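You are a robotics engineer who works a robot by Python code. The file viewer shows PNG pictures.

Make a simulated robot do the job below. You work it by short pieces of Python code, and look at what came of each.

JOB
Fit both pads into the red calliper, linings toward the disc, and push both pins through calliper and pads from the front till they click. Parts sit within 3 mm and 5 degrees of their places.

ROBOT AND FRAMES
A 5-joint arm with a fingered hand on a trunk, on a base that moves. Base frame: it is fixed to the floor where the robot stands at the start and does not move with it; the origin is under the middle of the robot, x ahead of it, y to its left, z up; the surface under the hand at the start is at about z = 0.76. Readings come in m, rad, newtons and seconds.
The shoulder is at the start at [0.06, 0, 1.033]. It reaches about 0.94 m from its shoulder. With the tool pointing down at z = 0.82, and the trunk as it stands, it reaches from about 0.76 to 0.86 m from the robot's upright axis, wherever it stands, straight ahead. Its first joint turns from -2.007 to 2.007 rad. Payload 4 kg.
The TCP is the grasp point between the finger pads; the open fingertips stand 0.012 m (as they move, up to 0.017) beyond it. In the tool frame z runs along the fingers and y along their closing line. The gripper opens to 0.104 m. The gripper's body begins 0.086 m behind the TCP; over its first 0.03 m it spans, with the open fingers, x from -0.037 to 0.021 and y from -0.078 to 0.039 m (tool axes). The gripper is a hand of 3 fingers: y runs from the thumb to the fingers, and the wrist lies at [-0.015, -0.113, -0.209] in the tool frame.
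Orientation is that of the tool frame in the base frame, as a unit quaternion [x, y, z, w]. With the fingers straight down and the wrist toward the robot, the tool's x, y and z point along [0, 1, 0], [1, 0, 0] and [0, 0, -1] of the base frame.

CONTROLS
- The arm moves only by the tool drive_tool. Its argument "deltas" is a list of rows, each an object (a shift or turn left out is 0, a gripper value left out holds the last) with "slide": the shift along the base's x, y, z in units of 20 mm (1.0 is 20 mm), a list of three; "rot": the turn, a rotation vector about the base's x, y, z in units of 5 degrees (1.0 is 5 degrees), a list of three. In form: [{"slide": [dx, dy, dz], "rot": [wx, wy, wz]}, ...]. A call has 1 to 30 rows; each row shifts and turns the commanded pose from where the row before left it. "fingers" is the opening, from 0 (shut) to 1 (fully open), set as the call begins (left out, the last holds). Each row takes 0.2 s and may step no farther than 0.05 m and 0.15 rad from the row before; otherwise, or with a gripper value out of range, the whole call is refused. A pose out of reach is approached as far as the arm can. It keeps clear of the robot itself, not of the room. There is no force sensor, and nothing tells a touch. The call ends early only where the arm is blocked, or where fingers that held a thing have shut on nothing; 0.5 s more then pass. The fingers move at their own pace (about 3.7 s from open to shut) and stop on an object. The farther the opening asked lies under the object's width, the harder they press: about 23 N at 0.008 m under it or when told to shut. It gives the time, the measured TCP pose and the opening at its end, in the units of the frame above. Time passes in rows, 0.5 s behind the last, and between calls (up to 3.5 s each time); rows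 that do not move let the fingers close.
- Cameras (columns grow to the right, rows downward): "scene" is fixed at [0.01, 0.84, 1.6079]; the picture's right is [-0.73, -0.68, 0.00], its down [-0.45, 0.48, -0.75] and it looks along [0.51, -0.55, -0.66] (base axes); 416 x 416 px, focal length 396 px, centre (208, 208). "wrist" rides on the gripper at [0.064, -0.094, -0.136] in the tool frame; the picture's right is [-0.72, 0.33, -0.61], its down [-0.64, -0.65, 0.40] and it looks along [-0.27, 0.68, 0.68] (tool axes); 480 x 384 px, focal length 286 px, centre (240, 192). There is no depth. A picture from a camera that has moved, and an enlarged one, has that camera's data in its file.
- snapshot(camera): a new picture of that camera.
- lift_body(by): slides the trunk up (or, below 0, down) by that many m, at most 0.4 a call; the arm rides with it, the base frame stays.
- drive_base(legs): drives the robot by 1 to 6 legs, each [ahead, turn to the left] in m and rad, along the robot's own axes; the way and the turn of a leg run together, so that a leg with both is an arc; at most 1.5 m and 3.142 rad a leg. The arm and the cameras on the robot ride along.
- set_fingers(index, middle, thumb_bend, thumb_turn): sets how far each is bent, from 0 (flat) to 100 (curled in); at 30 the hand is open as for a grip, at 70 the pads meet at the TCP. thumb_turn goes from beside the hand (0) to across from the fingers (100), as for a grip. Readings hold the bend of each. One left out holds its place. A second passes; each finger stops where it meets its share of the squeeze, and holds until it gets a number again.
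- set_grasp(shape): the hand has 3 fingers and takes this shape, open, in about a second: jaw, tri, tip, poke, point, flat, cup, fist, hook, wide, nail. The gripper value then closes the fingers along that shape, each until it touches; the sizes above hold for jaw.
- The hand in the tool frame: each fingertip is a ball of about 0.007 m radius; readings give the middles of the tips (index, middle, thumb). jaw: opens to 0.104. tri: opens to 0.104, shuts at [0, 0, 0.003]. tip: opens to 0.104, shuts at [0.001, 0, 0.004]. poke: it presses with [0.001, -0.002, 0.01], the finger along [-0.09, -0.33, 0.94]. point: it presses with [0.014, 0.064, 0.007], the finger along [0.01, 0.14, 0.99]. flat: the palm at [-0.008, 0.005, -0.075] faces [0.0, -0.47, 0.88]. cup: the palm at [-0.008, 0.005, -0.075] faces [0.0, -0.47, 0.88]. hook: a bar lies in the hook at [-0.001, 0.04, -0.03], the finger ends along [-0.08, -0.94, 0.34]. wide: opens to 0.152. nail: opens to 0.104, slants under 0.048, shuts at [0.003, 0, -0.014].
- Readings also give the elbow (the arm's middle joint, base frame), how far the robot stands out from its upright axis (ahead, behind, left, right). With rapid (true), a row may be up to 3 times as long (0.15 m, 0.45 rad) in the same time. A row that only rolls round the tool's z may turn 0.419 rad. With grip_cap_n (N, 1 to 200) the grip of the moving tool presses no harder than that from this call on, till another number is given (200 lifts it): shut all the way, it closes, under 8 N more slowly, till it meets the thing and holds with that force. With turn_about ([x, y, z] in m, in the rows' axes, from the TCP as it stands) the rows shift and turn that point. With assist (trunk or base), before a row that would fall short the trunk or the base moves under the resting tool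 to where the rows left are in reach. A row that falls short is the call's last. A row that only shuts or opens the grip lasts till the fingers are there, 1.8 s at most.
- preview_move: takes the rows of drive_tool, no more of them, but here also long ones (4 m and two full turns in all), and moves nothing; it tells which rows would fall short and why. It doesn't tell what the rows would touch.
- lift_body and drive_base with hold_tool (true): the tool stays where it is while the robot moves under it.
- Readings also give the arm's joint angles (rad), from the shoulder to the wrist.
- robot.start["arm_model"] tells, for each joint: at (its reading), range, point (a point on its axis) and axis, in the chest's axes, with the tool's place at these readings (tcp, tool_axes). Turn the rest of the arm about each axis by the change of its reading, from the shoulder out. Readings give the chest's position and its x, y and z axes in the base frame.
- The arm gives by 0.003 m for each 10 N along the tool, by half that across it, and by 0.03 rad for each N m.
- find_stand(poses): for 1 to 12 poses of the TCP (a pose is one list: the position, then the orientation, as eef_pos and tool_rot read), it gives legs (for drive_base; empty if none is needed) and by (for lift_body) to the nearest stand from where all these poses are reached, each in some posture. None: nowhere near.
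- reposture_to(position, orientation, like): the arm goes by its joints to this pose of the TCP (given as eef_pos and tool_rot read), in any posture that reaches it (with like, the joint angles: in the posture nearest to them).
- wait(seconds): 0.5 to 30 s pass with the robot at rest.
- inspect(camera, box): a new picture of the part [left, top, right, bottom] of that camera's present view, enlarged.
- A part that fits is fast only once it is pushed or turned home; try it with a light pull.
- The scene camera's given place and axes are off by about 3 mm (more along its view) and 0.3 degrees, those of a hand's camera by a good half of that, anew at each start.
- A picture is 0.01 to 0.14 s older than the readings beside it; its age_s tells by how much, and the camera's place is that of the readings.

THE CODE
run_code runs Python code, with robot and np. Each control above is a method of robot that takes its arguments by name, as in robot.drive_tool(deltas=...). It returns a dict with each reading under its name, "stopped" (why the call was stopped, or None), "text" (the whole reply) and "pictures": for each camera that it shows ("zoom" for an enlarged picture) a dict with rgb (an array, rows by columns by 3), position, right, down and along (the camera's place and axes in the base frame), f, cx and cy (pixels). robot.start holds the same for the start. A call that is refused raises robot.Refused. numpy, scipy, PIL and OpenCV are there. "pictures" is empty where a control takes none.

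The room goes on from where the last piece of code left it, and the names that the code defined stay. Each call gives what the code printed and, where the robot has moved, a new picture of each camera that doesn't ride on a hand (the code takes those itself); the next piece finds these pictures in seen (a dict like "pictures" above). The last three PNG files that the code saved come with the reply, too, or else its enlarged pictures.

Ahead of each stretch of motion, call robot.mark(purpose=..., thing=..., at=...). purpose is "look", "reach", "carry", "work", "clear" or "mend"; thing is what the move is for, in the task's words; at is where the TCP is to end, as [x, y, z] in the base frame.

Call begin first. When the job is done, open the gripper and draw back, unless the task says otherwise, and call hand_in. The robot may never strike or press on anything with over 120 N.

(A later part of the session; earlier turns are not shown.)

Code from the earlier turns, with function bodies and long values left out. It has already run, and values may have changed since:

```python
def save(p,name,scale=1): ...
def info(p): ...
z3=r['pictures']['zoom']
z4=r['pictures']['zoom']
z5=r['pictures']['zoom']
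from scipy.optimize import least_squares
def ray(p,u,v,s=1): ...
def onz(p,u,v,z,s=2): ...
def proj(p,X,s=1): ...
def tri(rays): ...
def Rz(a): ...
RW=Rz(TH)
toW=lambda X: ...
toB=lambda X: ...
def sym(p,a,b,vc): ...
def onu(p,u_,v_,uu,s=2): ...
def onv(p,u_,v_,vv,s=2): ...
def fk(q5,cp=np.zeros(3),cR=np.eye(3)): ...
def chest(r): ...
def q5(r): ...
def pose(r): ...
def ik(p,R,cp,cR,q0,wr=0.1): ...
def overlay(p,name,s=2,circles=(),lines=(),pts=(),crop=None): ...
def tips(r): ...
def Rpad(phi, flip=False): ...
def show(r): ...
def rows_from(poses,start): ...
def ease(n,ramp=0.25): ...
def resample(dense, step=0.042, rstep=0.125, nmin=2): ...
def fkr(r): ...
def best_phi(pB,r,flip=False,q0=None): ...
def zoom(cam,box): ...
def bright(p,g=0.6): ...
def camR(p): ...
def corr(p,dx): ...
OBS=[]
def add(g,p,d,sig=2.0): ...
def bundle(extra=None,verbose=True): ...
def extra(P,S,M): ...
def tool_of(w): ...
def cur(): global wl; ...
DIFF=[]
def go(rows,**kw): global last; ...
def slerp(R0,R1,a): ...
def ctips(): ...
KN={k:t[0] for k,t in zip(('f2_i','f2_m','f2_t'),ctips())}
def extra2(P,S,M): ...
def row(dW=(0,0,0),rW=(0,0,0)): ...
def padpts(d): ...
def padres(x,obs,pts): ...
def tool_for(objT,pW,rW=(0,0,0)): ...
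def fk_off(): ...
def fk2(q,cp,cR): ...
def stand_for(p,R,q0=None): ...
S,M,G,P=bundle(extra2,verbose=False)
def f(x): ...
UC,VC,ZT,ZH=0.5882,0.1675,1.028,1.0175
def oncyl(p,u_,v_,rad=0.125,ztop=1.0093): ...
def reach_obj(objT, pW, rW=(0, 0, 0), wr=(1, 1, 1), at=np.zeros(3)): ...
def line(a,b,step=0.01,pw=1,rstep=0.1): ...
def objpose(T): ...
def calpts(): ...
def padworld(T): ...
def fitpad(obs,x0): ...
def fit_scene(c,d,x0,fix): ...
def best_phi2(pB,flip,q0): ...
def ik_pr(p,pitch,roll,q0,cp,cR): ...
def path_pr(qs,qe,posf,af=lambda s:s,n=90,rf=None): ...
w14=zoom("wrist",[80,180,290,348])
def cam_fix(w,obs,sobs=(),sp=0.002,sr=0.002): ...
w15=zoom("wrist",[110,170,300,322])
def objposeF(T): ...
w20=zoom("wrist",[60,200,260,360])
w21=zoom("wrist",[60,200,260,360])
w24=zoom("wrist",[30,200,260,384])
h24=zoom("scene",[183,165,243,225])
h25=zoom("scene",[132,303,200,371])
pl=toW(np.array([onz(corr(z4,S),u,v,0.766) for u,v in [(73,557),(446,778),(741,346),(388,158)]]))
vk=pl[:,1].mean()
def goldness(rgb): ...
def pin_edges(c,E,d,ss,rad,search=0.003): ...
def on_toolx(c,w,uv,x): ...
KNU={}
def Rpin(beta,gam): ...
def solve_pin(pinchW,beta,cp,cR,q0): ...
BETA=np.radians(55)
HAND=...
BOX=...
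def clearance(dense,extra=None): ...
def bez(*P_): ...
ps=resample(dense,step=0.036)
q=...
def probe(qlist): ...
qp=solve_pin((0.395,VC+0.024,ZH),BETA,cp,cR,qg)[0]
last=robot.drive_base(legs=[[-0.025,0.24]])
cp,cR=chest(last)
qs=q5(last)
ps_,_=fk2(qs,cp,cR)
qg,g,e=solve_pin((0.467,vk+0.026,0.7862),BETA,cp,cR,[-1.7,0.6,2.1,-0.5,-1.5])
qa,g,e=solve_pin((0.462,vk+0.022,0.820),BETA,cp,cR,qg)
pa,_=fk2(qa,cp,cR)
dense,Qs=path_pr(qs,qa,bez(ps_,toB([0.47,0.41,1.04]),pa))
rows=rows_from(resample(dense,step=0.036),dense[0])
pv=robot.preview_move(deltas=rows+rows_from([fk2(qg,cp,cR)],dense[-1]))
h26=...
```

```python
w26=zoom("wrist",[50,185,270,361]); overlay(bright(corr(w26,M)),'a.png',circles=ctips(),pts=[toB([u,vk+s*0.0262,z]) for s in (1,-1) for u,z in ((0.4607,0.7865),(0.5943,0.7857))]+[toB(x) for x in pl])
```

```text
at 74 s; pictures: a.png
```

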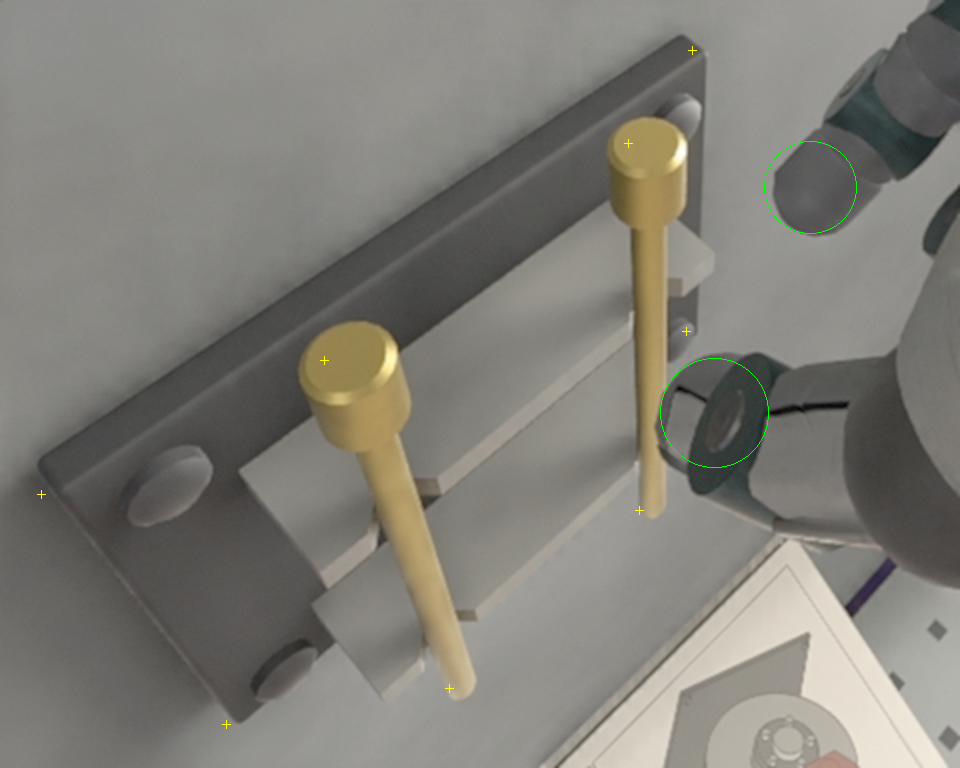

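```python
add('S',z3,{'B_tfr':(586,284),'B_tbr':(571,280),'B_erf':(614,292),'B_erb':(597,287),'B_elb':(499,418)},2)
add('w14',w14,{'B_erf':(329,252),'B_erb':(311,277),'B_tfr':(506,325),'B_tbr':(490,350),'B_elb':(601,520),'st_nr':(98,40)},2.5)
add('w15',w15,{'B_erf':(346,261),'B_erb':(326,291),'B_tfr':(570,350),'B_tbr':(555,381),'st_nr':(35,20)},2.5)
add('S',z5,{'C_fhl':(590,468),'C_fhr':(699,346),'C_fir':(651,180)},1.5)
add('w20',w20,{'C_fil':(163,138),'C_fir':(705,597),'C_fhl':(183,472),'C_fhr':(424,656)},2)
add('w21',w21,{'C_fil':(220,103),'C_fir':(773,585),'C_fhl':(241,452),'C_fhr':(490,647)},2)
add('w24',w24,{'C_fil':(359,59),'C_fhl':(379,367),'C_fhr':(597,541)},2)
add('w26',w26,{'K_eL':(647,147),'K_eR':(350,359),'K_nl':(707,55),'K_nr':(57,491),'K_fr':(238,722),'K_fl':(698,333)},2.5)
add('S',h25,{'K_eL':(625,657),'K_eR':(778,430)},2); add('S',z4,{'K_fl':(73,557),'K_nl':(446,778),'K_nr':(741,346),'K_fr':(388,158)},2)
add('w26',w26,{'f26_i':(818,189)},5); add('S',h26,{'f26_i':(488,583)},3); KN['f26_i']=ctips()[0][0]
import inspect as _i
def bundle(extra=None,verbose=True):
    names=sorted({o[2] for o in OBS}); groups=sorted({o[0] for o in OBS if o[0]!='S'}); X0=[]
    for n in names:
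        rs=[ray(o[1],*o[3],2) for o in OBS if o[2]==n]; gs={o[0] for o in OBS if o[2]==n}
        X0.append(P[n] if n in P else tri(rs)[0])
    ng=len(groups)
    def unpack(x): return x[:6],x[6:12],{g:x[12+6*i:18+6*i] for i,g in enumerate(groups)},{n:x[12+6*ng+3*i:15+6*ng+3*i] for i,n in enumerate(names)}
    def f(x):
        S,M,G,P=unpack(x); res=[S/np.array([.003,.003,.006,.005,.005,.005]),M/np.array([.0017,.0017,.003,.003,.003,.003])]
        for g in groups: res.append(G[g]/np.array([.0008]*3+[.0015]*3))
        cache={}
        for g,p,n,uv,sg in OBS:
            if id(p) not in cache: cache[id(p)]=corr(p,S if g=='S' else M+G[g])
            res.append((proj(cache[id(p)],P[n],2)-uv)/sg)
        if extra: res.append(np.array(extra(P,S,M)))
        return np.concatenate(res)
    s=least_squares(f,np.r_[S,M,np.zeros(6*ng),np.ravel(X0)],x_scale=0.001,loss='soft_l1',f_scale=2,max_nfev=12)
    print('rms',np.sqrt(np.mean(s.fun**2)),np.abs(s.fun).max()); return unpack(s.x)
S,M,G,P=bundle(extra2); print('S',S,'M',M)
for g_ in G: print(g_,G[g_])
for k in P:
    if k[0] in 'CKf' or k.startswith('V0'): print(k,toW(P[k]))
print({k:toW(v) for k,v in KN.items()}); print('eef-camtool mean',np.mean(DIFF,0),np.std(DIFF,0))
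```

```text
rms 0.39248700254140173 2.0187612919228286
S [ 0.0004  0.0022 -0.0005 -0.0012  0.0025  0.0008] M [-0.0002 -0.0008  0.     -0.0008 -0.0007  0.0018]
w0 [ 0.0004  0.0004 -0.0001 -0.0006  0.0005 -0.0007]
w1 [ 0.0009 -0.0001  0.0001 -0.0007  0.0006  0.0007]
w14 [-0.0009  0.0005 -0.0005 -0.0004 -0.0008 -0.0001]
w15 [-0.0009 -0.0005 -0.0003  0.0001 -0.0009 -0.0003]
w2 [-0.0001  0.0001  0.0002 -0.      0.      0.    ]
w20 [ 0.0001 -0.0001  0.0005  0.0003  0.0001 -0.0001]
w21 [-0.     -0.0015  0.0008  0.001   0.0001  0.0001]
w24 [ 0.      0.     -0.0002 -0.0001 -0.     -0.    ]
w26 [-0.0004  0.0005 -0.0004 -0.0003 -0.0004  0.    ]
w8 [ 0.0007  0.0002 -0.0001  0.0007  0.0004  0.0009]
C_bcl [0.6473 0.2375 1.0174]
C_btl [0.6462 0.2284 1.0293]
C_fcl [0.5621 0.2383 1.0175]
C_fhl [0.5302 0.1924 1.018 ]
C_fhr [0.5298 0.1443 1.0182]
C_fil [0.5618 0.2284 1.0283]
C_fir [0.5616 0.1075 1.0277]
C_ril [0.6148 0.2282 1.0288]
K_eL [0.4613 0.4661 0.7879]
K_eR [0.4611 0.4139 0.7878]
K_fl [0.5798 0.4993 0.7672]
K_fr [0.58   0.3793 0.766 ]
K_nl [0.4804 0.4995 0.7674]
K_nr [0.4808 0.3797 0.7654]
V0_bl [0.5919 0.1736 1.0096]
V0_br [0.5916 0.1619 1.0105]
V0_fl [0.5851 0.1737 1.0098]
V0_fr [0.5848 0.1619 1.0104]
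f26_i [0.4617 0.4795 0.8119]
f2_i [ 0.5949 -0.1136  0.8451]
f2_m [ 0.5938 -0.1298  0.8468]
f2_t [ 0.562  -0.1189  0.846 ]
{'f2_i': array([ 0.5947, -0.1135,  0.8448]), 'f2_m': array([ 0.5938, -0.1298,  0.8464]), 'f2_t': array([ 0.5619, -0.1194,  0.8462]), 'f26_i': array([0.4604, 0.479 , 0.8119])}
eef-camtool mean [ 0.0003 -0.      0.    ] [0.0007 0.0008 0.0008]
at 74 s; pictures: none, as the robot has not moved
```

```python
UC,VC,ZT,ZH=0.5882,0.1682,1.0286,1.0182; UF=0.5300
CAL={'ril':toW(P['C_ril']),'fil':toW(P['C_fil']),'fir':toW(P['C_fir']),'fhl':toW(P['C_fhl']),'fhr':toW(P['C_fhr'])}
pt_,Rt_=tool_of(corr(w26,G['w26'])); GPT=np.array([0.001,-0.0004,0.0037])
now=toW(pt_+Rt_@GPT); tgt=toW(P['K_eL'])+[0.0063,0,0]; print(now,tgt)
cp,cR=chest(last); qs=q5(last); a=fk2(qs,cp,cR)
qg,g,e=solve_pin(toW(a[0]+a[1]@GPT)+tgt-now,BETA,cp,cR,qs); b=fk2(qg,cp,cR); print(np.degrees(g))
p,R=go(line(a,b,step=0.008,pw=1.6),fingers=0.19); print('pinch',toW(p+R@GPT))
w27=zoom("wrist",[160,190,310,310]); overlay(bright(corr(w27,M)),'a.png',circles=ctips(),pts=[P['K_eL'],toB(tgt)])
h27=zoom("scene",[158,328,208,378]); overlay(bright(corr(h27,S),0.8),'b.png',circles=ctips(),pts=[P['K_eL'],toB(tgt)])
```

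```text
[0.4596 0.4595 0.8191] [0.4676 0.4661 0.7879]
22.211228237318767
stopped None t 75.6 | pW [0.4654 0.4663 0.7921] open 0.0199 bend [62.0, 93.0, 62.0, 100.0] q [-1.656  0.653  2.15  -0.525 -1.545]
   axesW x [-0.5747 -0.3058 -0.7591] y [ 0.0024  0.9269 -0.3753] z [ 0.8184 -0.2175 -0.5319] chest z 1.0318
   tips [[0.0, 0.0159, 0.0043], [-0.009, -0.0034, -0.0474], [0.0002, -0.0176, 0.003]]
pinch [0.4679 0.4648 0.7895]
at 76 s; pictures: scene, a.png, b.png
```

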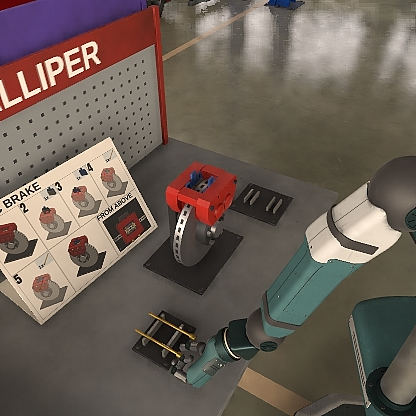

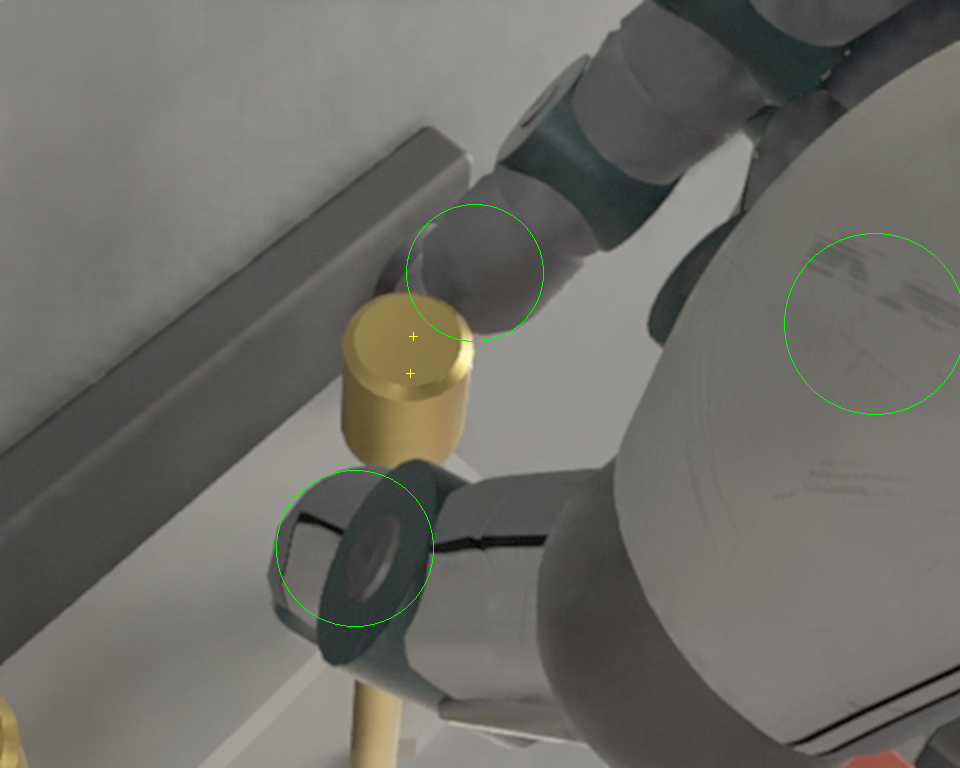

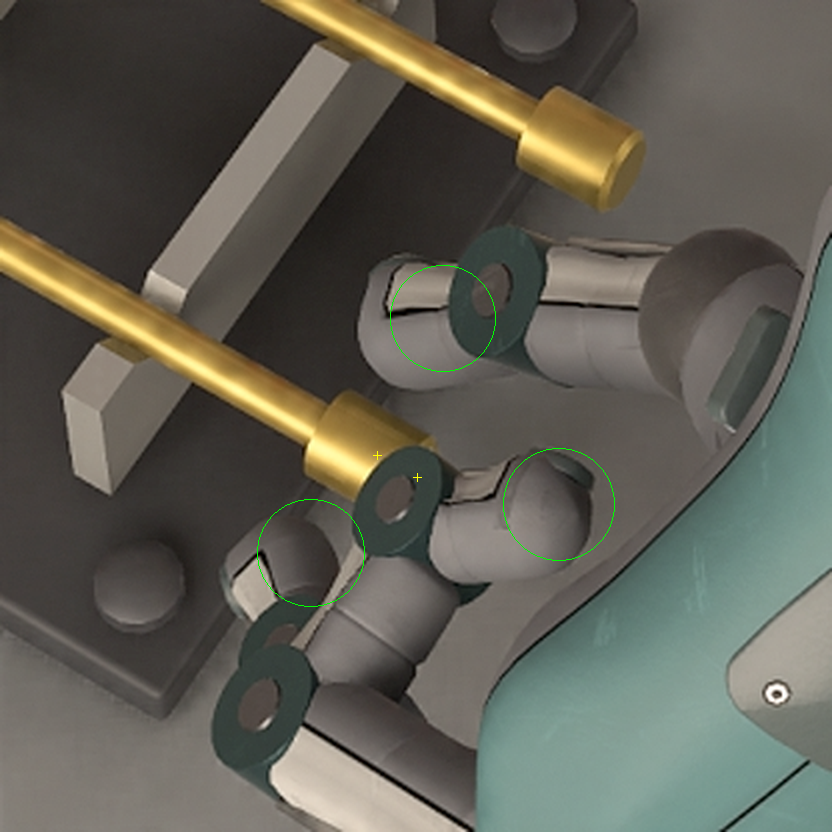

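```python
cs=corr(h27,S); ft=last['fingertips']
c,pt_,Rt_=cam_fix(w27,[(P['K_eL'],(409,339)),(P['K_nl'],(470,160))],[(cs,ft[0],(288,563)),(cs,ft[2],(425,323)),(cs,ft[1],(542,510))],sr=0.001)
now=toW(pt_+Rt_@GPT); print(now,tgt,'fk',toW(fk2(q5(last),*chest(last))[0]),'eef',toW(pose(last)[0]))
```

```text
cam fix [0.0003 0.0001 0.0026 0.0003 0.0003 0.    ] rms 1.00872062195858 tool [0.4673 0.468  0.7913] read [0.4654 0.4663 0.7921]
[0.4697 0.4666 0.7887] [0.4676 0.4661 0.7879] fk [0.467  0.4699 0.7906] eef [0.4647 0.4662 0.7913]
at 76 s; pictures: none, as the robot has not moved
```

```python
p,R=go([row((-0.002,-0.0004,-0.001))])
p,R=go([row()]*5,fingers=0.0,grip_cap_n=14)
w28=zoom("wrist",[130,190,340,358]); overlay(bright(corr(w28,M)),'a.png',circles=ctips())
h28=zoom("scene",[130,305,205,380]); overlay(bright(corr(h28,S),0.8),'b.png',pts=[P['K_eL'],toB([0.5948,0.4661,0.7865])])
```

```text
stopped None t 76.4 | pW [0.4633 0.4667 0.7914] open 0.0199 bend [62.0, 93.0, 62.0, 100.0] q [-1.658  0.654  2.155 -0.531 -1.543]
   axesW x [-0.5737 -0.305  -0.7601] y [ 0.0032  0.9272 -0.3745] z [ 0.819  -0.2173 -0.531 ] chest z 1.0318
   tips [[0.0, 0.0159, 0.0043], [-0.009, -0.0034, -0.0474], [0.0002, -0.0176, 0.003]]
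stopped None t 78.6 | pW [0.4634 0.4668 0.7914] open 0.0089 bend [69.0, 100.0, 66.0, 100.0] q [-1.658  0.654  2.155 -0.531 -1.543]
   axesW x [-0.5737 -0.3051 -0.7601] y [ 0.0032  0.9272 -0.3746] z [ 0.8191 -0.2173 -0.531 ] chest z 1.0318
   tips [[0.0011, 0.0094, 0.0038], [-0.0083, -0.0032, -0.0581], [0.0001, -0.011, 0.0019]]
at 79 s; pictures: scene, a.png, b.png
```

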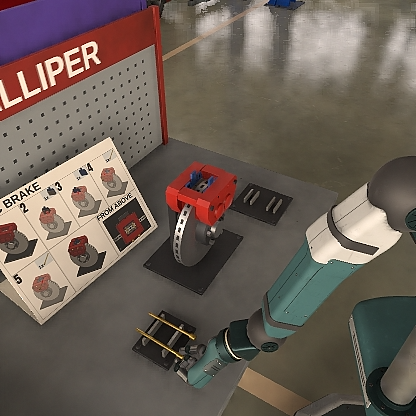

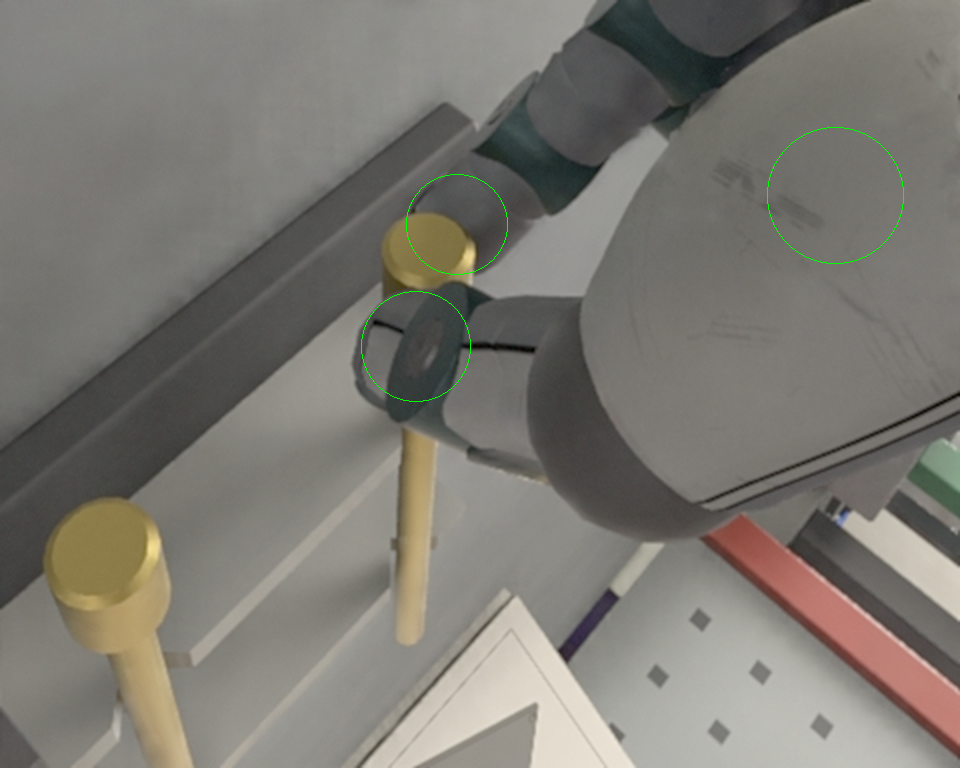

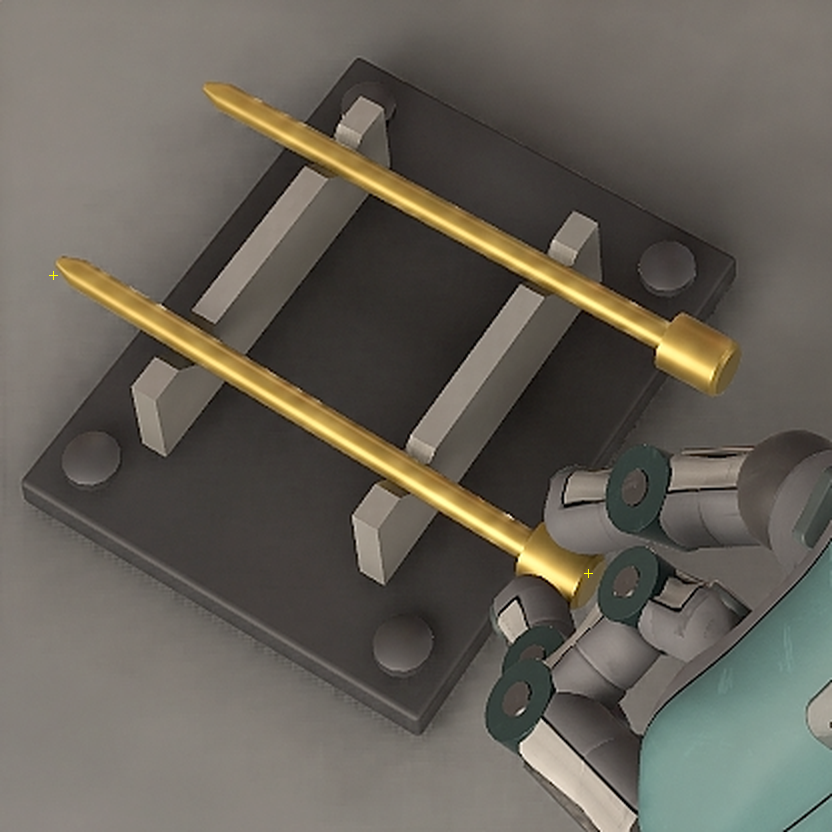

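```python
robot.mark(purpose="carry",thing="first pin",at=toB([0.395,VC+0.024,ZH+0.002]).tolist())
pinT=(R.T@(P['K_eL']-p),R.T@RW[:,0])
p,R=go([row((0,0,d)) for d in (0.004,0.008,0.008,0.008,0.005)])
w29=zoom("wrist",[130,190,340,358]); overlay(bright(corr(w29,M)),'a.png',circles=ctips())
h29=zoom("scene",[126,296,201,371]); overlay(bright(corr(h29,S),0.8),'b.png')
```

```text
stopped None t 80.2 | pW [0.4636 0.4684 0.8234] open 0.0089 bend [69.0, 100.0, 66.0, 100.0] q [-1.658  0.562  2.171 -0.454 -1.543]
   axesW x [-0.5755 -0.3061 -0.7584] y [ 0.0011  0.927  -0.375 ] z [ 0.8178 -0.2166 -0.5332] chest z 1.0319
   tips [[0.0011, 0.0094, 0.0038], [-0.0074, -0.0013, -0.0597], [0.0001, -0.011, 0.0019]]
at 80 s; pictures: scene, a.png, b.png
```

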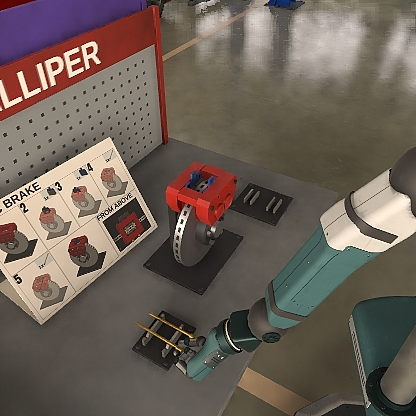

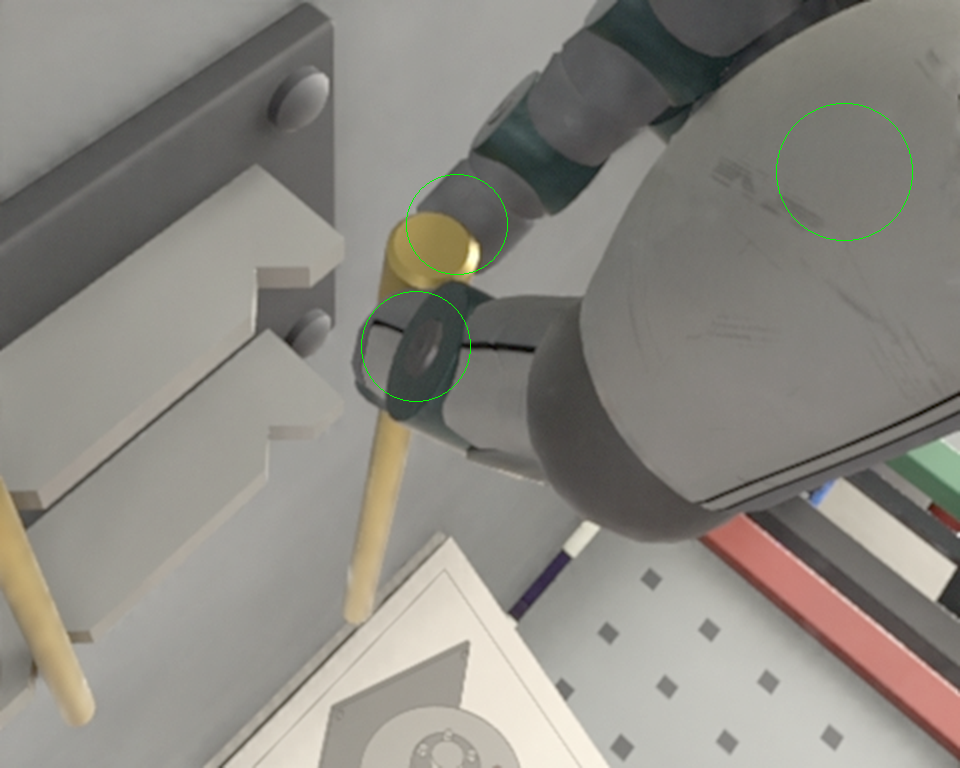

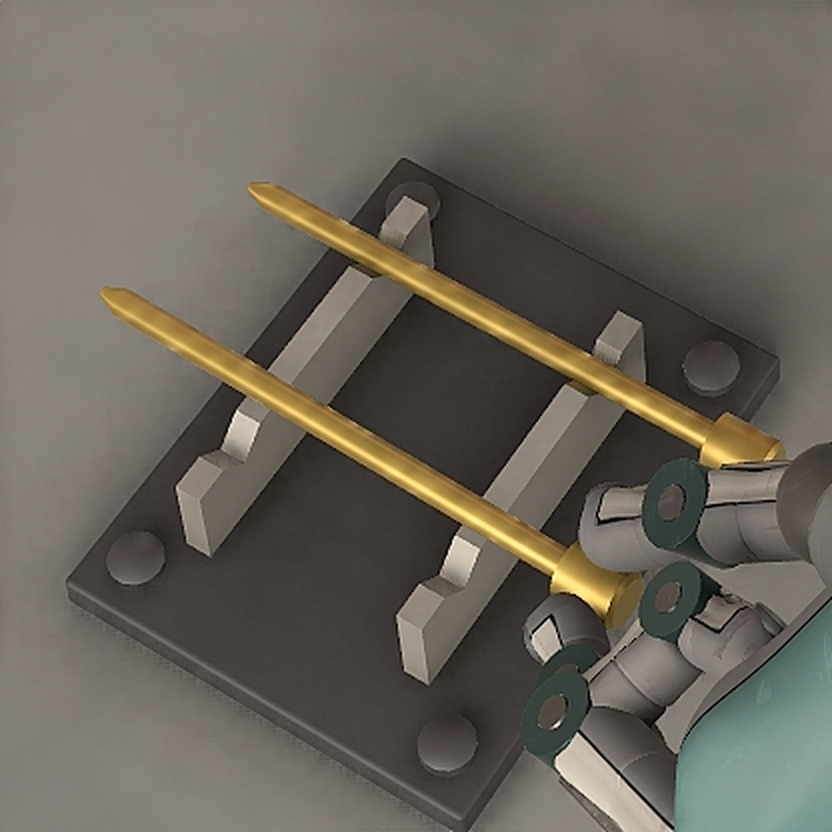

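```python
r=robot.inspect(camera="wrist",box=[130,190,340,358]); w30=r['pictures']['zoom']; print(r['text'], r.get('time')); overlay(bright(corr(w30,M)),'a.png',circles=ctips())
h30=zoom("scene",[126,296,201,371]); overlay(bright(corr(h30,S),0.8),'b.png')
```

```text
2.29 times; it has an f, cx and cy of its own None
at 80 s; pictures: a.png, b.png
```

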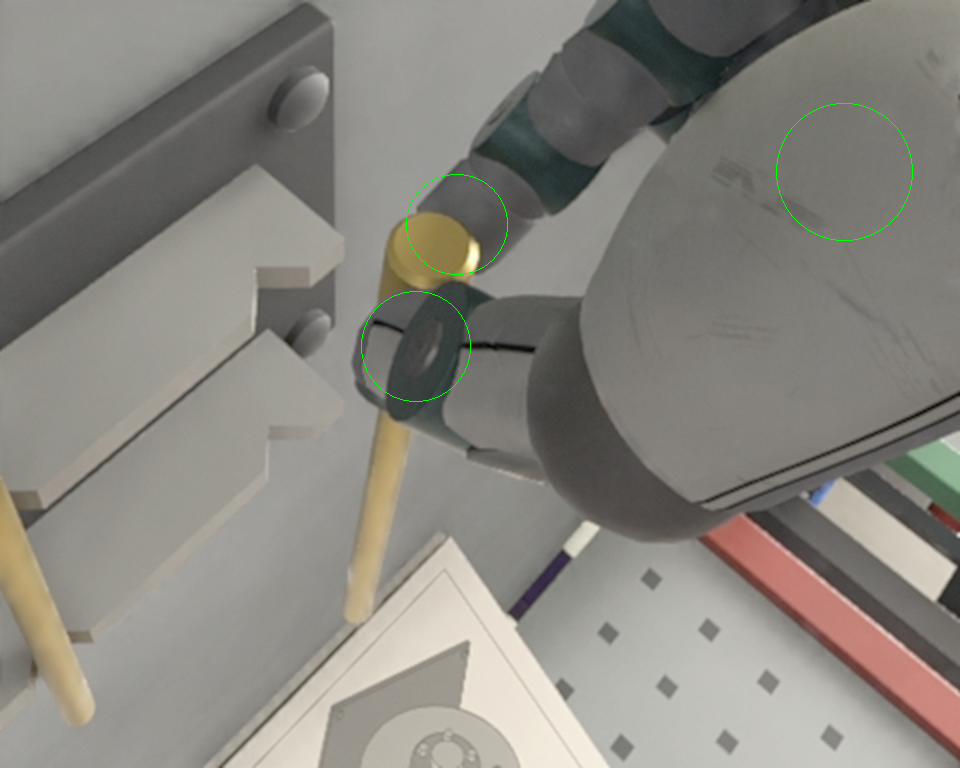

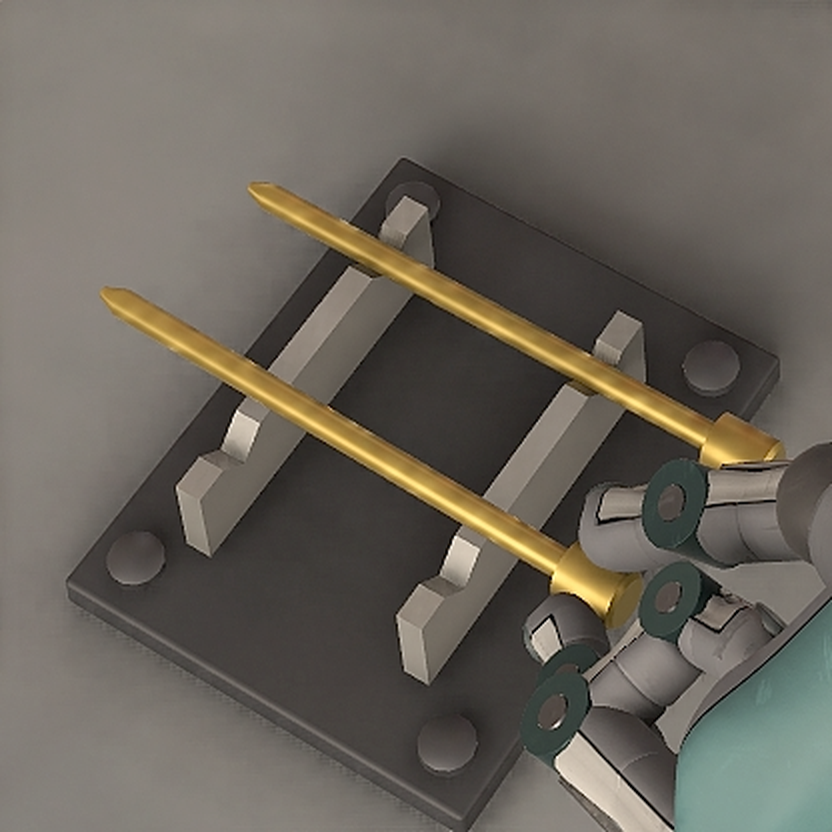

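```python
LP=0.134
def fitpin(cw,cs,E,d,tip_s=None,end_w=None,end_s=None,srange=(0.026,0.124),wrange=(0.055,0.118),search=0.004,verbose=True,Eprior=None):
    E=np.array(E,float); d=np.array(d,float)
    for it in range(3):
        ow=pin_edges(cw,E,d,np.linspace(*wrange,9),0.0028,search if it==0 else 0.0022) if wrange else np.zeros((0,5))
        os_=pin_edges(cs,E,d,np.linspace(*srange,14),0.0028,search if it==0 else 0.0022)
        sel=lambda o: o[(o[:,2]>0.0018)&(o[:,2]<0.0038)] if len(o) else np.zeros((0,5))
        ow,os_=sel(ow),sel(os_)
        def f(x):
            E_=toB(x[:3]); d_=toB([1,x[3],x[4]]); d_=d_/np.linalg.norm(d_); res=[]
            for c,o in ((cw,ow),(cs,os_)):
                a,b=proj(c,E_),proj(c,E_+d_*LP); n=np.array([a[1]-b[1],b[0]-a[0]]); n/=np.linalg.norm(n); res+=list((o[:,3:5]-a)@n/0.7)
            if tip_s is not None: res+=list((proj(cs,E_+d_*LP,2)-tip_s)/1.5)
            if end_s is not None: res+=list((proj(cs,E_,2)-end_s)/2)
            if end_w is not None: res+=list((proj(cw,E_,2)-end_w)/2)
            if Eprior is not None: res+=list((E_-Eprior)/0.002)
            return np.array(res)
        dw=toW(d); s=least_squares(f,np.r_[toW(E),dw[1]/dw[0],dw[2]/dw[0]],x_scale=0.001,loss='soft_l1')
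        E=toB(s.x[:3]); d=toB([1,s.x[3],s.x[4]]); d/=np.linalg.norm(d)
    if verbose: print('pin end',toW(E),'tip',toW(E+d*LP),'yaw,pitch',np.degrees(np.arctan(s.x[3:])),'n',len(ow),len(os_),'rms',round(float(np.sqrt(np.mean(s.fun**2))),2))
    return E,d
p,R=go([row()]+[row((-0.15*d,-0.15*d,d)) for d in (0.004,0.009,0.012,0.012,0.009,0.004)],fingers=0.0,grip_cap_n=20)
w31=zoom("wrist",[130,190,340,358]); overlay(bright(corr(w31,M)),'a.png',circles=ctips())
h31=zoom("scene",[126,280,201,355]); overlay(bright(corr(h31,S),0.8),'b.png')
```

```text
stopped None t 82.0 | pW [0.4528 0.46   0.8742] open 0.0081 bend [69.0, 100.0, 67.0, 100.0] q [-1.656  0.405  2.222 -0.347 -1.545]
   axesW x [-0.575  -0.3061 -0.7587] y [ 0.0022  0.9268 -0.3756] z [ 0.8181 -0.2176 -0.5323] chest z 1.0318
   tips [[0.0028, 0.0088, 0.003], [-0.0074, -0.0013, -0.0597], [0.0001, -0.011, 0.0019]]
at 82 s; pictures: scene, a.png, b.png
```

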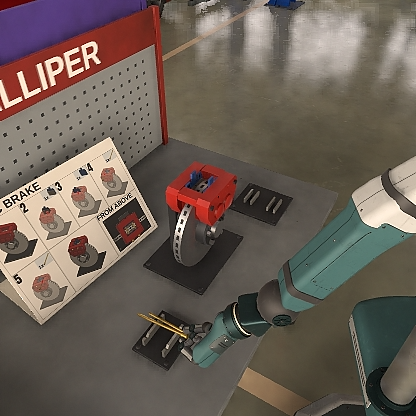

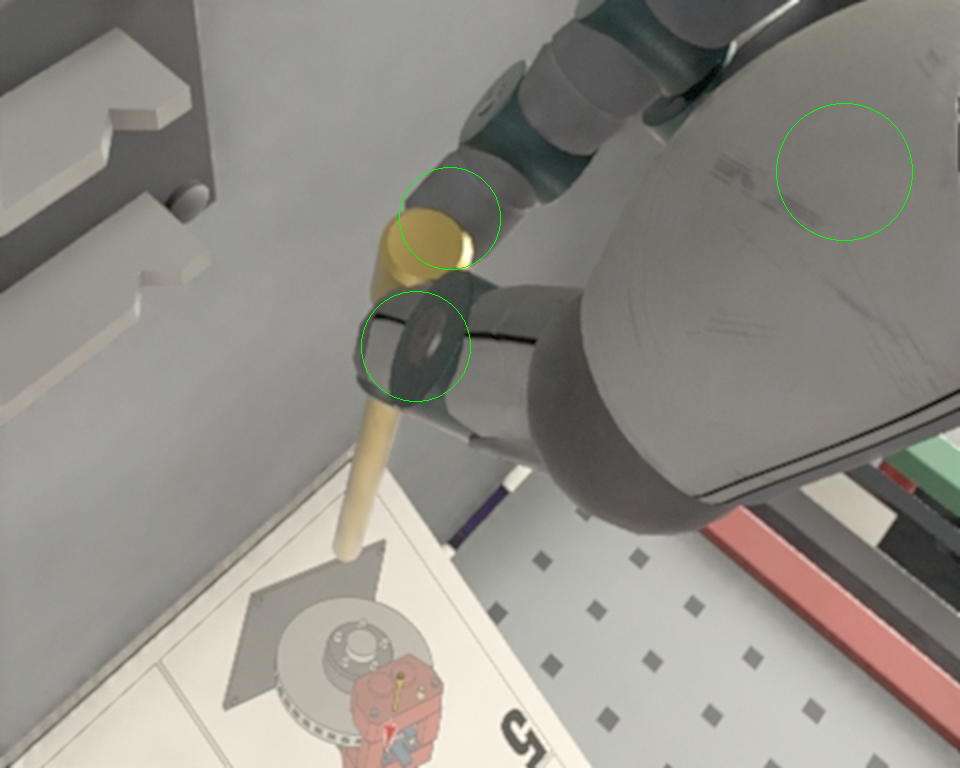

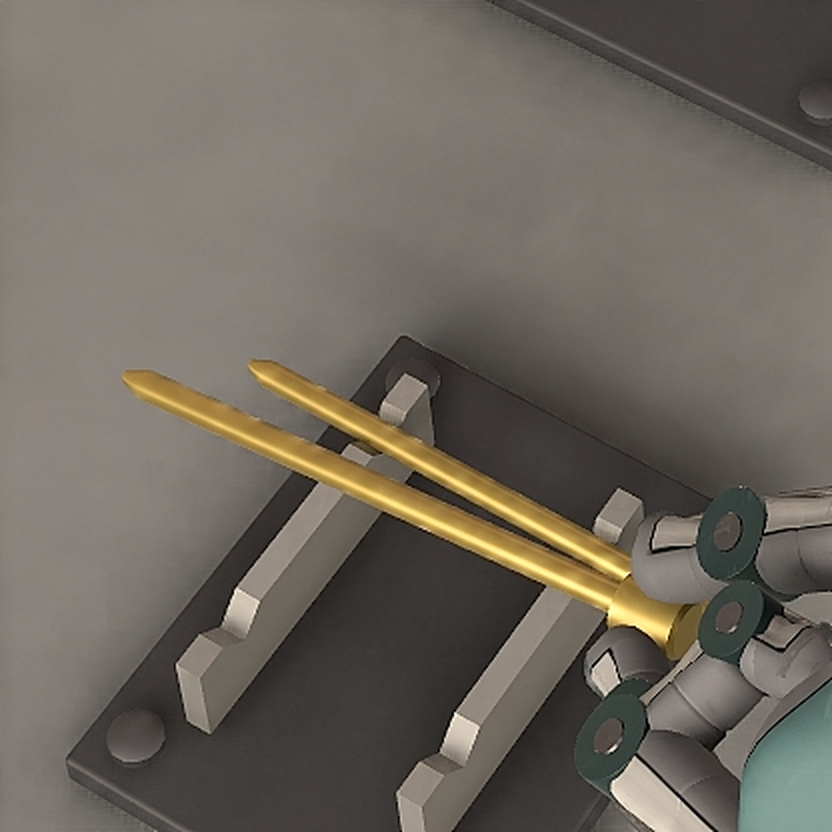

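```python
cw,cs=corr(w31,M),corr(h31,S)
E=tri([ray(cw,429,242,2),ray(cs,688,630,2)]); T_=tri([ray(cw,346,553,2),ray(cs,123,377,2)]); print(E,T_,np.linalg.norm(T_[0]-E[0]))
d=(T_[0]-E[0]); d/=np.linalg.norm(d)
E,d=fitpin(cw,cs,E[0],d,tip_s=(123,377),end_w=(429,242),end_s=(688,630),srange=(0.06,0.124),search=0.002)
p,R=tool_of(wl); pinT=(R.T@(E-p),R.T@d); print(pinT,'beta',np.degrees(np.arctan2(pinT[1][2],-pinT[1][0])),'y tilt',np.degrees(np.arcsin(pinT[1][1])))
def reach_pin(T,ptW,s_=LP,dW=(1,0,0),q0=None):
    cp,cR=chest(last); qs=q5(last); pm,Rm=fk2(qs,cp,cR); pc,Rc=tool_of(wl); dp=pc-pm; dR=Rc@Rm.T; dB=toB(dW)/np.linalg.norm(dW)
    def f(q):
        p,R=fk2(q,cp,cR); p=p+dp; R=dR@R
        return np.r_[p+R@(T[0]+T[1]*s_)-toB(ptW),R@T[1]-dB]
    s=least_squares(f,qs if q0 is None else q0); assert np.abs(s.fun).max()<1e-4
    return s.x
cp,cR=chest(last)
for u in (UF-0.012,UF+0.12):
    q=reach_pin(pinT,(u,VC+0.024,ZH),q0=[-1.2,-0.2,2.4,0.2,-2.2]); p_,R_=fk2(q,cp,cR); print(q,'y',toW(R_[:,1]))
```

```text
(array([0.337 , 0.5474, 0.8696]), [8.760610062677413e-05, 8.760610062670489e-05]) (array([0.4666, 0.578 , 0.8527]), [6.643934830593523e-05, 6.643934830606828e-05]) 0.1342890018154897
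pin end [0.4496 0.4596 0.8694] tip [0.5825 0.4607 0.853 ] yaw,pitch [ 0.4729 -7.0189] n 9 14 rms 0.61
(array([ 0.0056,  0.0014, -0.    ]), array([-0.4805,  0.0557,  0.8752])) beta 61.233189139375696 y tilt 3.191182753086349
[-1.1658 -0.2876  2.5412  0.065  -2.2999] y [ 0.0563  0.5982 -0.7994]
[-1.1562  0.0983  2.1498  0.0708 -2.314 ] y [ 0.0563  0.5899 -0.8055]
at 82 s; pictures: none, as the robot has not moved
```

```python
qt=reach_pin(pinT,(UF-0.012,VC+0.026,ZH+0.002),q0=[-1.2,-0.2,2.4,0.2,-2.2]); qs=q5(last); ps_,_=fk2(qs,cp,cR); pa,_=fk2(qt,cp,cR); print(toW(pa))
dense,Qs=path_pr(qs,qt,bez(ps_,toB([0.41,0.43,0.98]),toB([0.383,0.31,1.05]),pa)); print(Qs.min(0),Qs.max(0))
tipsW=np.array([toW(p+R@(pinT[0]+pinT[1]*LP)) for p,R in dense]); print(tipsW[::8]); print(clearance(dense).min())
rows=rows_from(resample(dense,step=0.024,rstep=0.08),dense[0]); print(len(rows))
pv=robot.preview_move(deltas=rows); print(pv['text'])
```

```text
[0.3887 0.2    1.0226]
[-1.656  -0.3049  2.222  -0.347  -2.2927] [-1.1707  0.405   2.5376  0.0953 -1.545 ]
[[0.5846 0.4634 0.8513]
 [0.5733 0.4567 0.8822]
 [0.5628 0.4453 0.9108]
 [0.5531 0.4296 0.9368]
 [0.5445 0.41   0.9599]
 [0.5371 0.3868 0.9799]
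 [0.5309 0.3606 0.9965]
 [0.526  0.3317 1.0095]
 [0.5224 0.3007 1.0185]
 [0.5202 0.2682 1.0233]
 [0.5194 0.2347 1.0237]
 [0.5199 0.2011 1.0194]]
0.0744335298513365
18
every row is in reach
fingertips at the last pose, as now bent (base frame): [[0.337, 0.281, 1.014], [0.283, 0.296, 1.045], [0.339, 0.271, 1.032]]
at 82 s; pictures: scene
```

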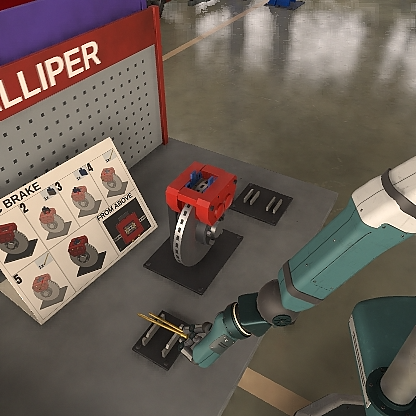

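```python
p,R=go(rows)
def pinline(T):
    p,R=tool_of(wl); return [[p+R@T[0],p+R@(T[0]+T[1]*LP)]]
w32=zoom("wrist",[130,215,330,375]); overlay(bright(corr(w32,M)),'a.png',pts=[toB(v) for v in CAL.values()]+pinline(pinT)[0])
h32=zoom("scene",[205,175,300,270]); overlay(bright(corr(h32,S),0.8),'b.png',pts=pinline(pinT)[0])
```

```text
stopped None t 86.1 | pW [0.3896 0.1972 1.0244] open 0.0081 bend [69.0, 100.0, 67.0, 100.0] q [-1.169 -0.283  2.534  0.065 -2.297]
   axesW x [-0.4778 -0.6857 -0.5492] y [ 0.0558  0.6002 -0.7979] z [ 0.8767 -0.4119 -0.2485] chest z 1.0318
   tips [[0.0028, 0.0088, 0.003], [-0.0074, -0.0013, -0.0597], [0.0027, -0.0105, 0.0018]]
at 86 s; pictures: scene, a.png, b.png
```

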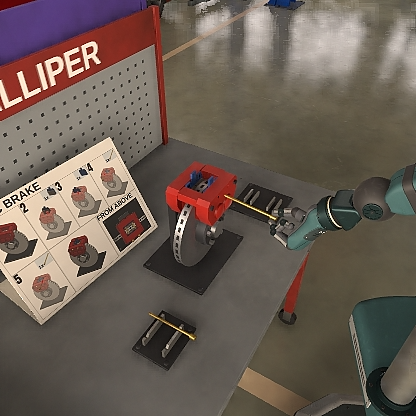

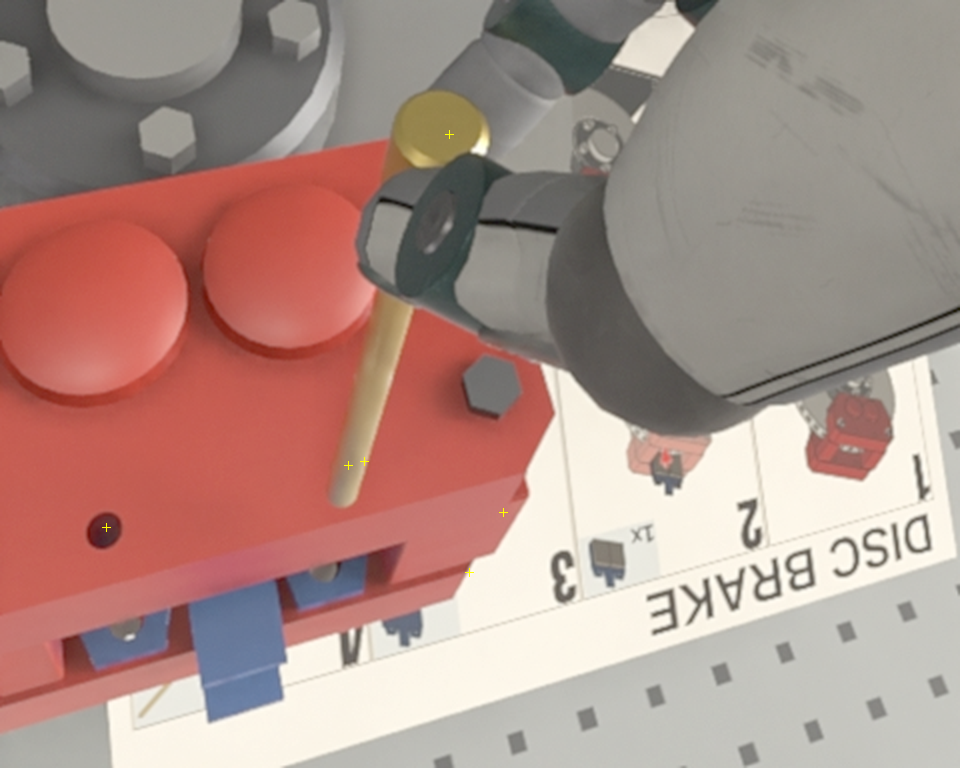

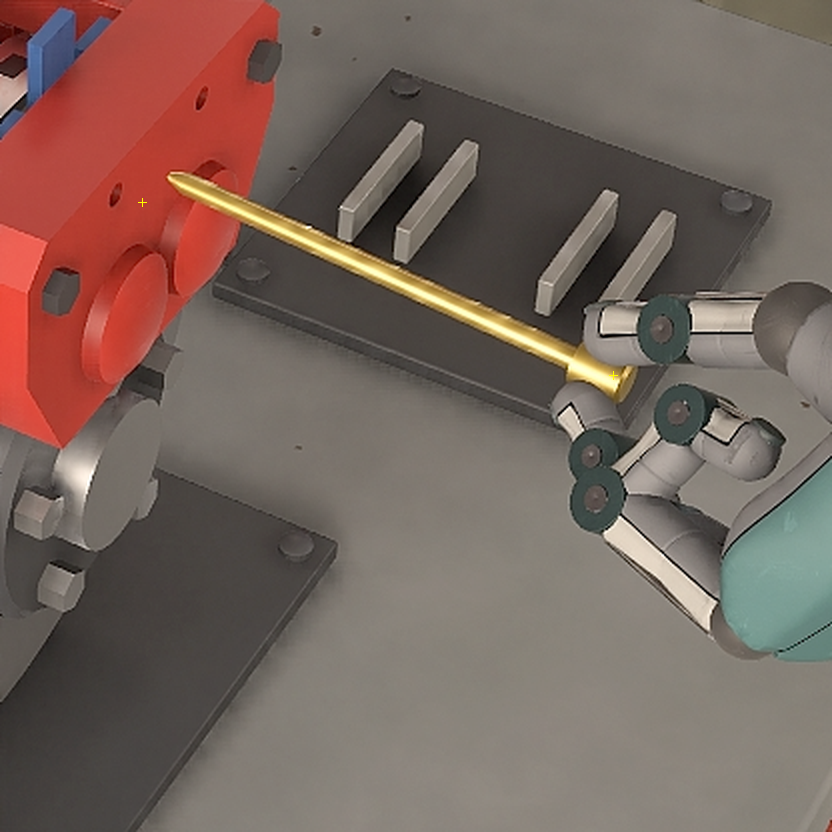

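```python
c=corr(h24,S); xb_,_=sym(c,np.array((413,604)),np.array((735,239)),VC); CAL['boltl']=np.array([xb_[0],VC+xb_[1],xb_[2]]); CAL['boltr']=np.array([xb_[0],VC-xb_[1],xb_[2]])
xb_,_=sym(c,np.array((380,521)),np.array((724,141)),VC); CAL['ftl']=np.array([xb_[0],VC+xb_[1],xb_[2]]); CAL['ftr']=np.array([xb_[0],VC-xb_[1],xb_[2]]); CAL['fcl']=onu(c,350,603,UF); print(CAL)
cw,pt_,Rt_=cam_fix(w32,[(toB(CAL['fhr']),(104,530)),(toB(CAL['boltl']),(493,384)),(toB(CAL['ftl']),(524,474)),(toB(CAL['fcl']),(556,412))],sp=0.001,sr=0.001)
cs=corr(h32,S)
def pin_from(cw,cs,end_w,end_s,tip_w,tip_s,**kw):
    E=tri([ray(cw,*end_w,2),ray(cs,*end_s,2)]); T_=tri([ray(cw,*tip_w,2),ray(cs,*tip_s,2)]); print('  tri',toW(E[0]),round(E[1][0],5),toW(T_[0]),round(T_[1][0],5),np.linalg.norm(T_[0]-E[0]))
    d=(T_[0]-E[0]); d/=np.linalg.norm(d)
    E,d=fitpin(cw,cs,E[0],d,tip_s=tip_s,end_w=end_w,end_s=end_s,search=0.0025,**kw)
    p,R=tool_of(wl); return (R.T@(E-p),R.T@d)
pinT=pin_from(cw,cs,(441,126),(627,385),(344,497),(168,177)); print(pinT)
```

```text
{'ril': array([0.6148, 0.2282, 1.0288]), 'fil': array([0.5618, 0.2284, 1.0283]), 'fir': array([0.5616, 0.1075, 1.0277]), 'fhl': array([0.5302, 0.1924, 1.018 ]), 'fhr': array([0.5298, 0.1443, 1.0182]), 'boltl': array([0.5254, 0.2256, 1.0099]), 'boltr': array([0.5254, 0.1108, 1.0099]), 'ftl': array([0.53  , 0.2286, 1.0279]), 'ftr': array([0.53  , 0.1078, 1.0279]), 'fcl': array([0.53  , 0.2387, 1.0182])}
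  cam fix [ 0.0004 -0.0004  0.0001  0.0001  0.0001 -0.0001] rms 0.3865541859626994 tool [0.3893 0.1977 1.0241] read [0.3896 0.1972 1.0244]
  tri [0.3837 0.1936 1.0194] 0.00082 [0.5164 0.189  1.027 ] 0.00013 0.1330149557576447
pin end [0.3834 0.194  1.0196] tip [0.5171 0.1888 1.0273] yaw,pitch [-2.2159  3.3026] n 9 14 rms 1.06
(array([ 0.0079,  0.0016, -0.0029]), array([-0.4818, -0.0134,  0.8762]))
at 86 s; pictures: none, as the robot has not moved
```

```python
def pin_move(T,ptW,s_=LP,dW=(1,0,0),step=0.004,pw=2.0,rstep=0.03):
    cp,cR=chest(last); qs=q5(last); p,R=tool_of(wl); x0=toW(p+R@(T[0]+T[1]*s_)); d0=toW(R@T[1]); d1=np.array(dW,float)/np.linalg.norm(dW); q=qs; dense=[fk2(qs,cp,cR)]
    for s in np.linspace(0,1,21)[1:]:
        a=1-(1-s)**pw; q=reach_pin(T,x0+(np.array(ptW)-x0)*np.array([s,a,a]),s_,d0+(d1-d0)*a,q); dense.append(fk2(q,cp,cR))
    print('  to q',q); return rows_from(resample(dense,step=step,rstep=rstep),dense[0])
HL=np.array([UF,0.1924,1.0181]); HR=np.array([UF,0.1442,1.0181])
p,R=go(pin_move(pinT,HL+[-0.004,0,0]))
w33=zoom("wrist",[130,215,330,375]); overlay(bright(corr(w33,M)),'a.png')
h33=zoom("scene",[208,170,288,250]); overlay(bright(corr(h33,S),0.8),'b.png')
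h33b=zoom("scene",[208,184,234,210]); overlay(bright(corr(h33b,S),0.8),'c.png',lines=[[toB(HL),toB(HL-[0.04,0,0])]])
```

```text
to q [-1.1638 -0.2426  2.4767  0.1423 -2.3577]
stopped None t 87.2 | pW [0.3995 0.197  1.0224] open 0.0081 bend [69.0, 100.0, 67.0, 100.0] q [-1.162 -0.241  2.475  0.145 -2.353]
   axesW x [-0.4861 -0.7223 -0.492 ] y [-0.0104  0.5677 -0.8232] z [ 0.8738 -0.3951 -0.2834] chest z 1.0318
   tips [[0.0028, 0.0088, 0.003], [-0.0074, -0.0013, -0.0597], [0.0027, -0.0105, 0.0018]]
at 87 s; pictures: scene, a.png, b.png, c.png
```

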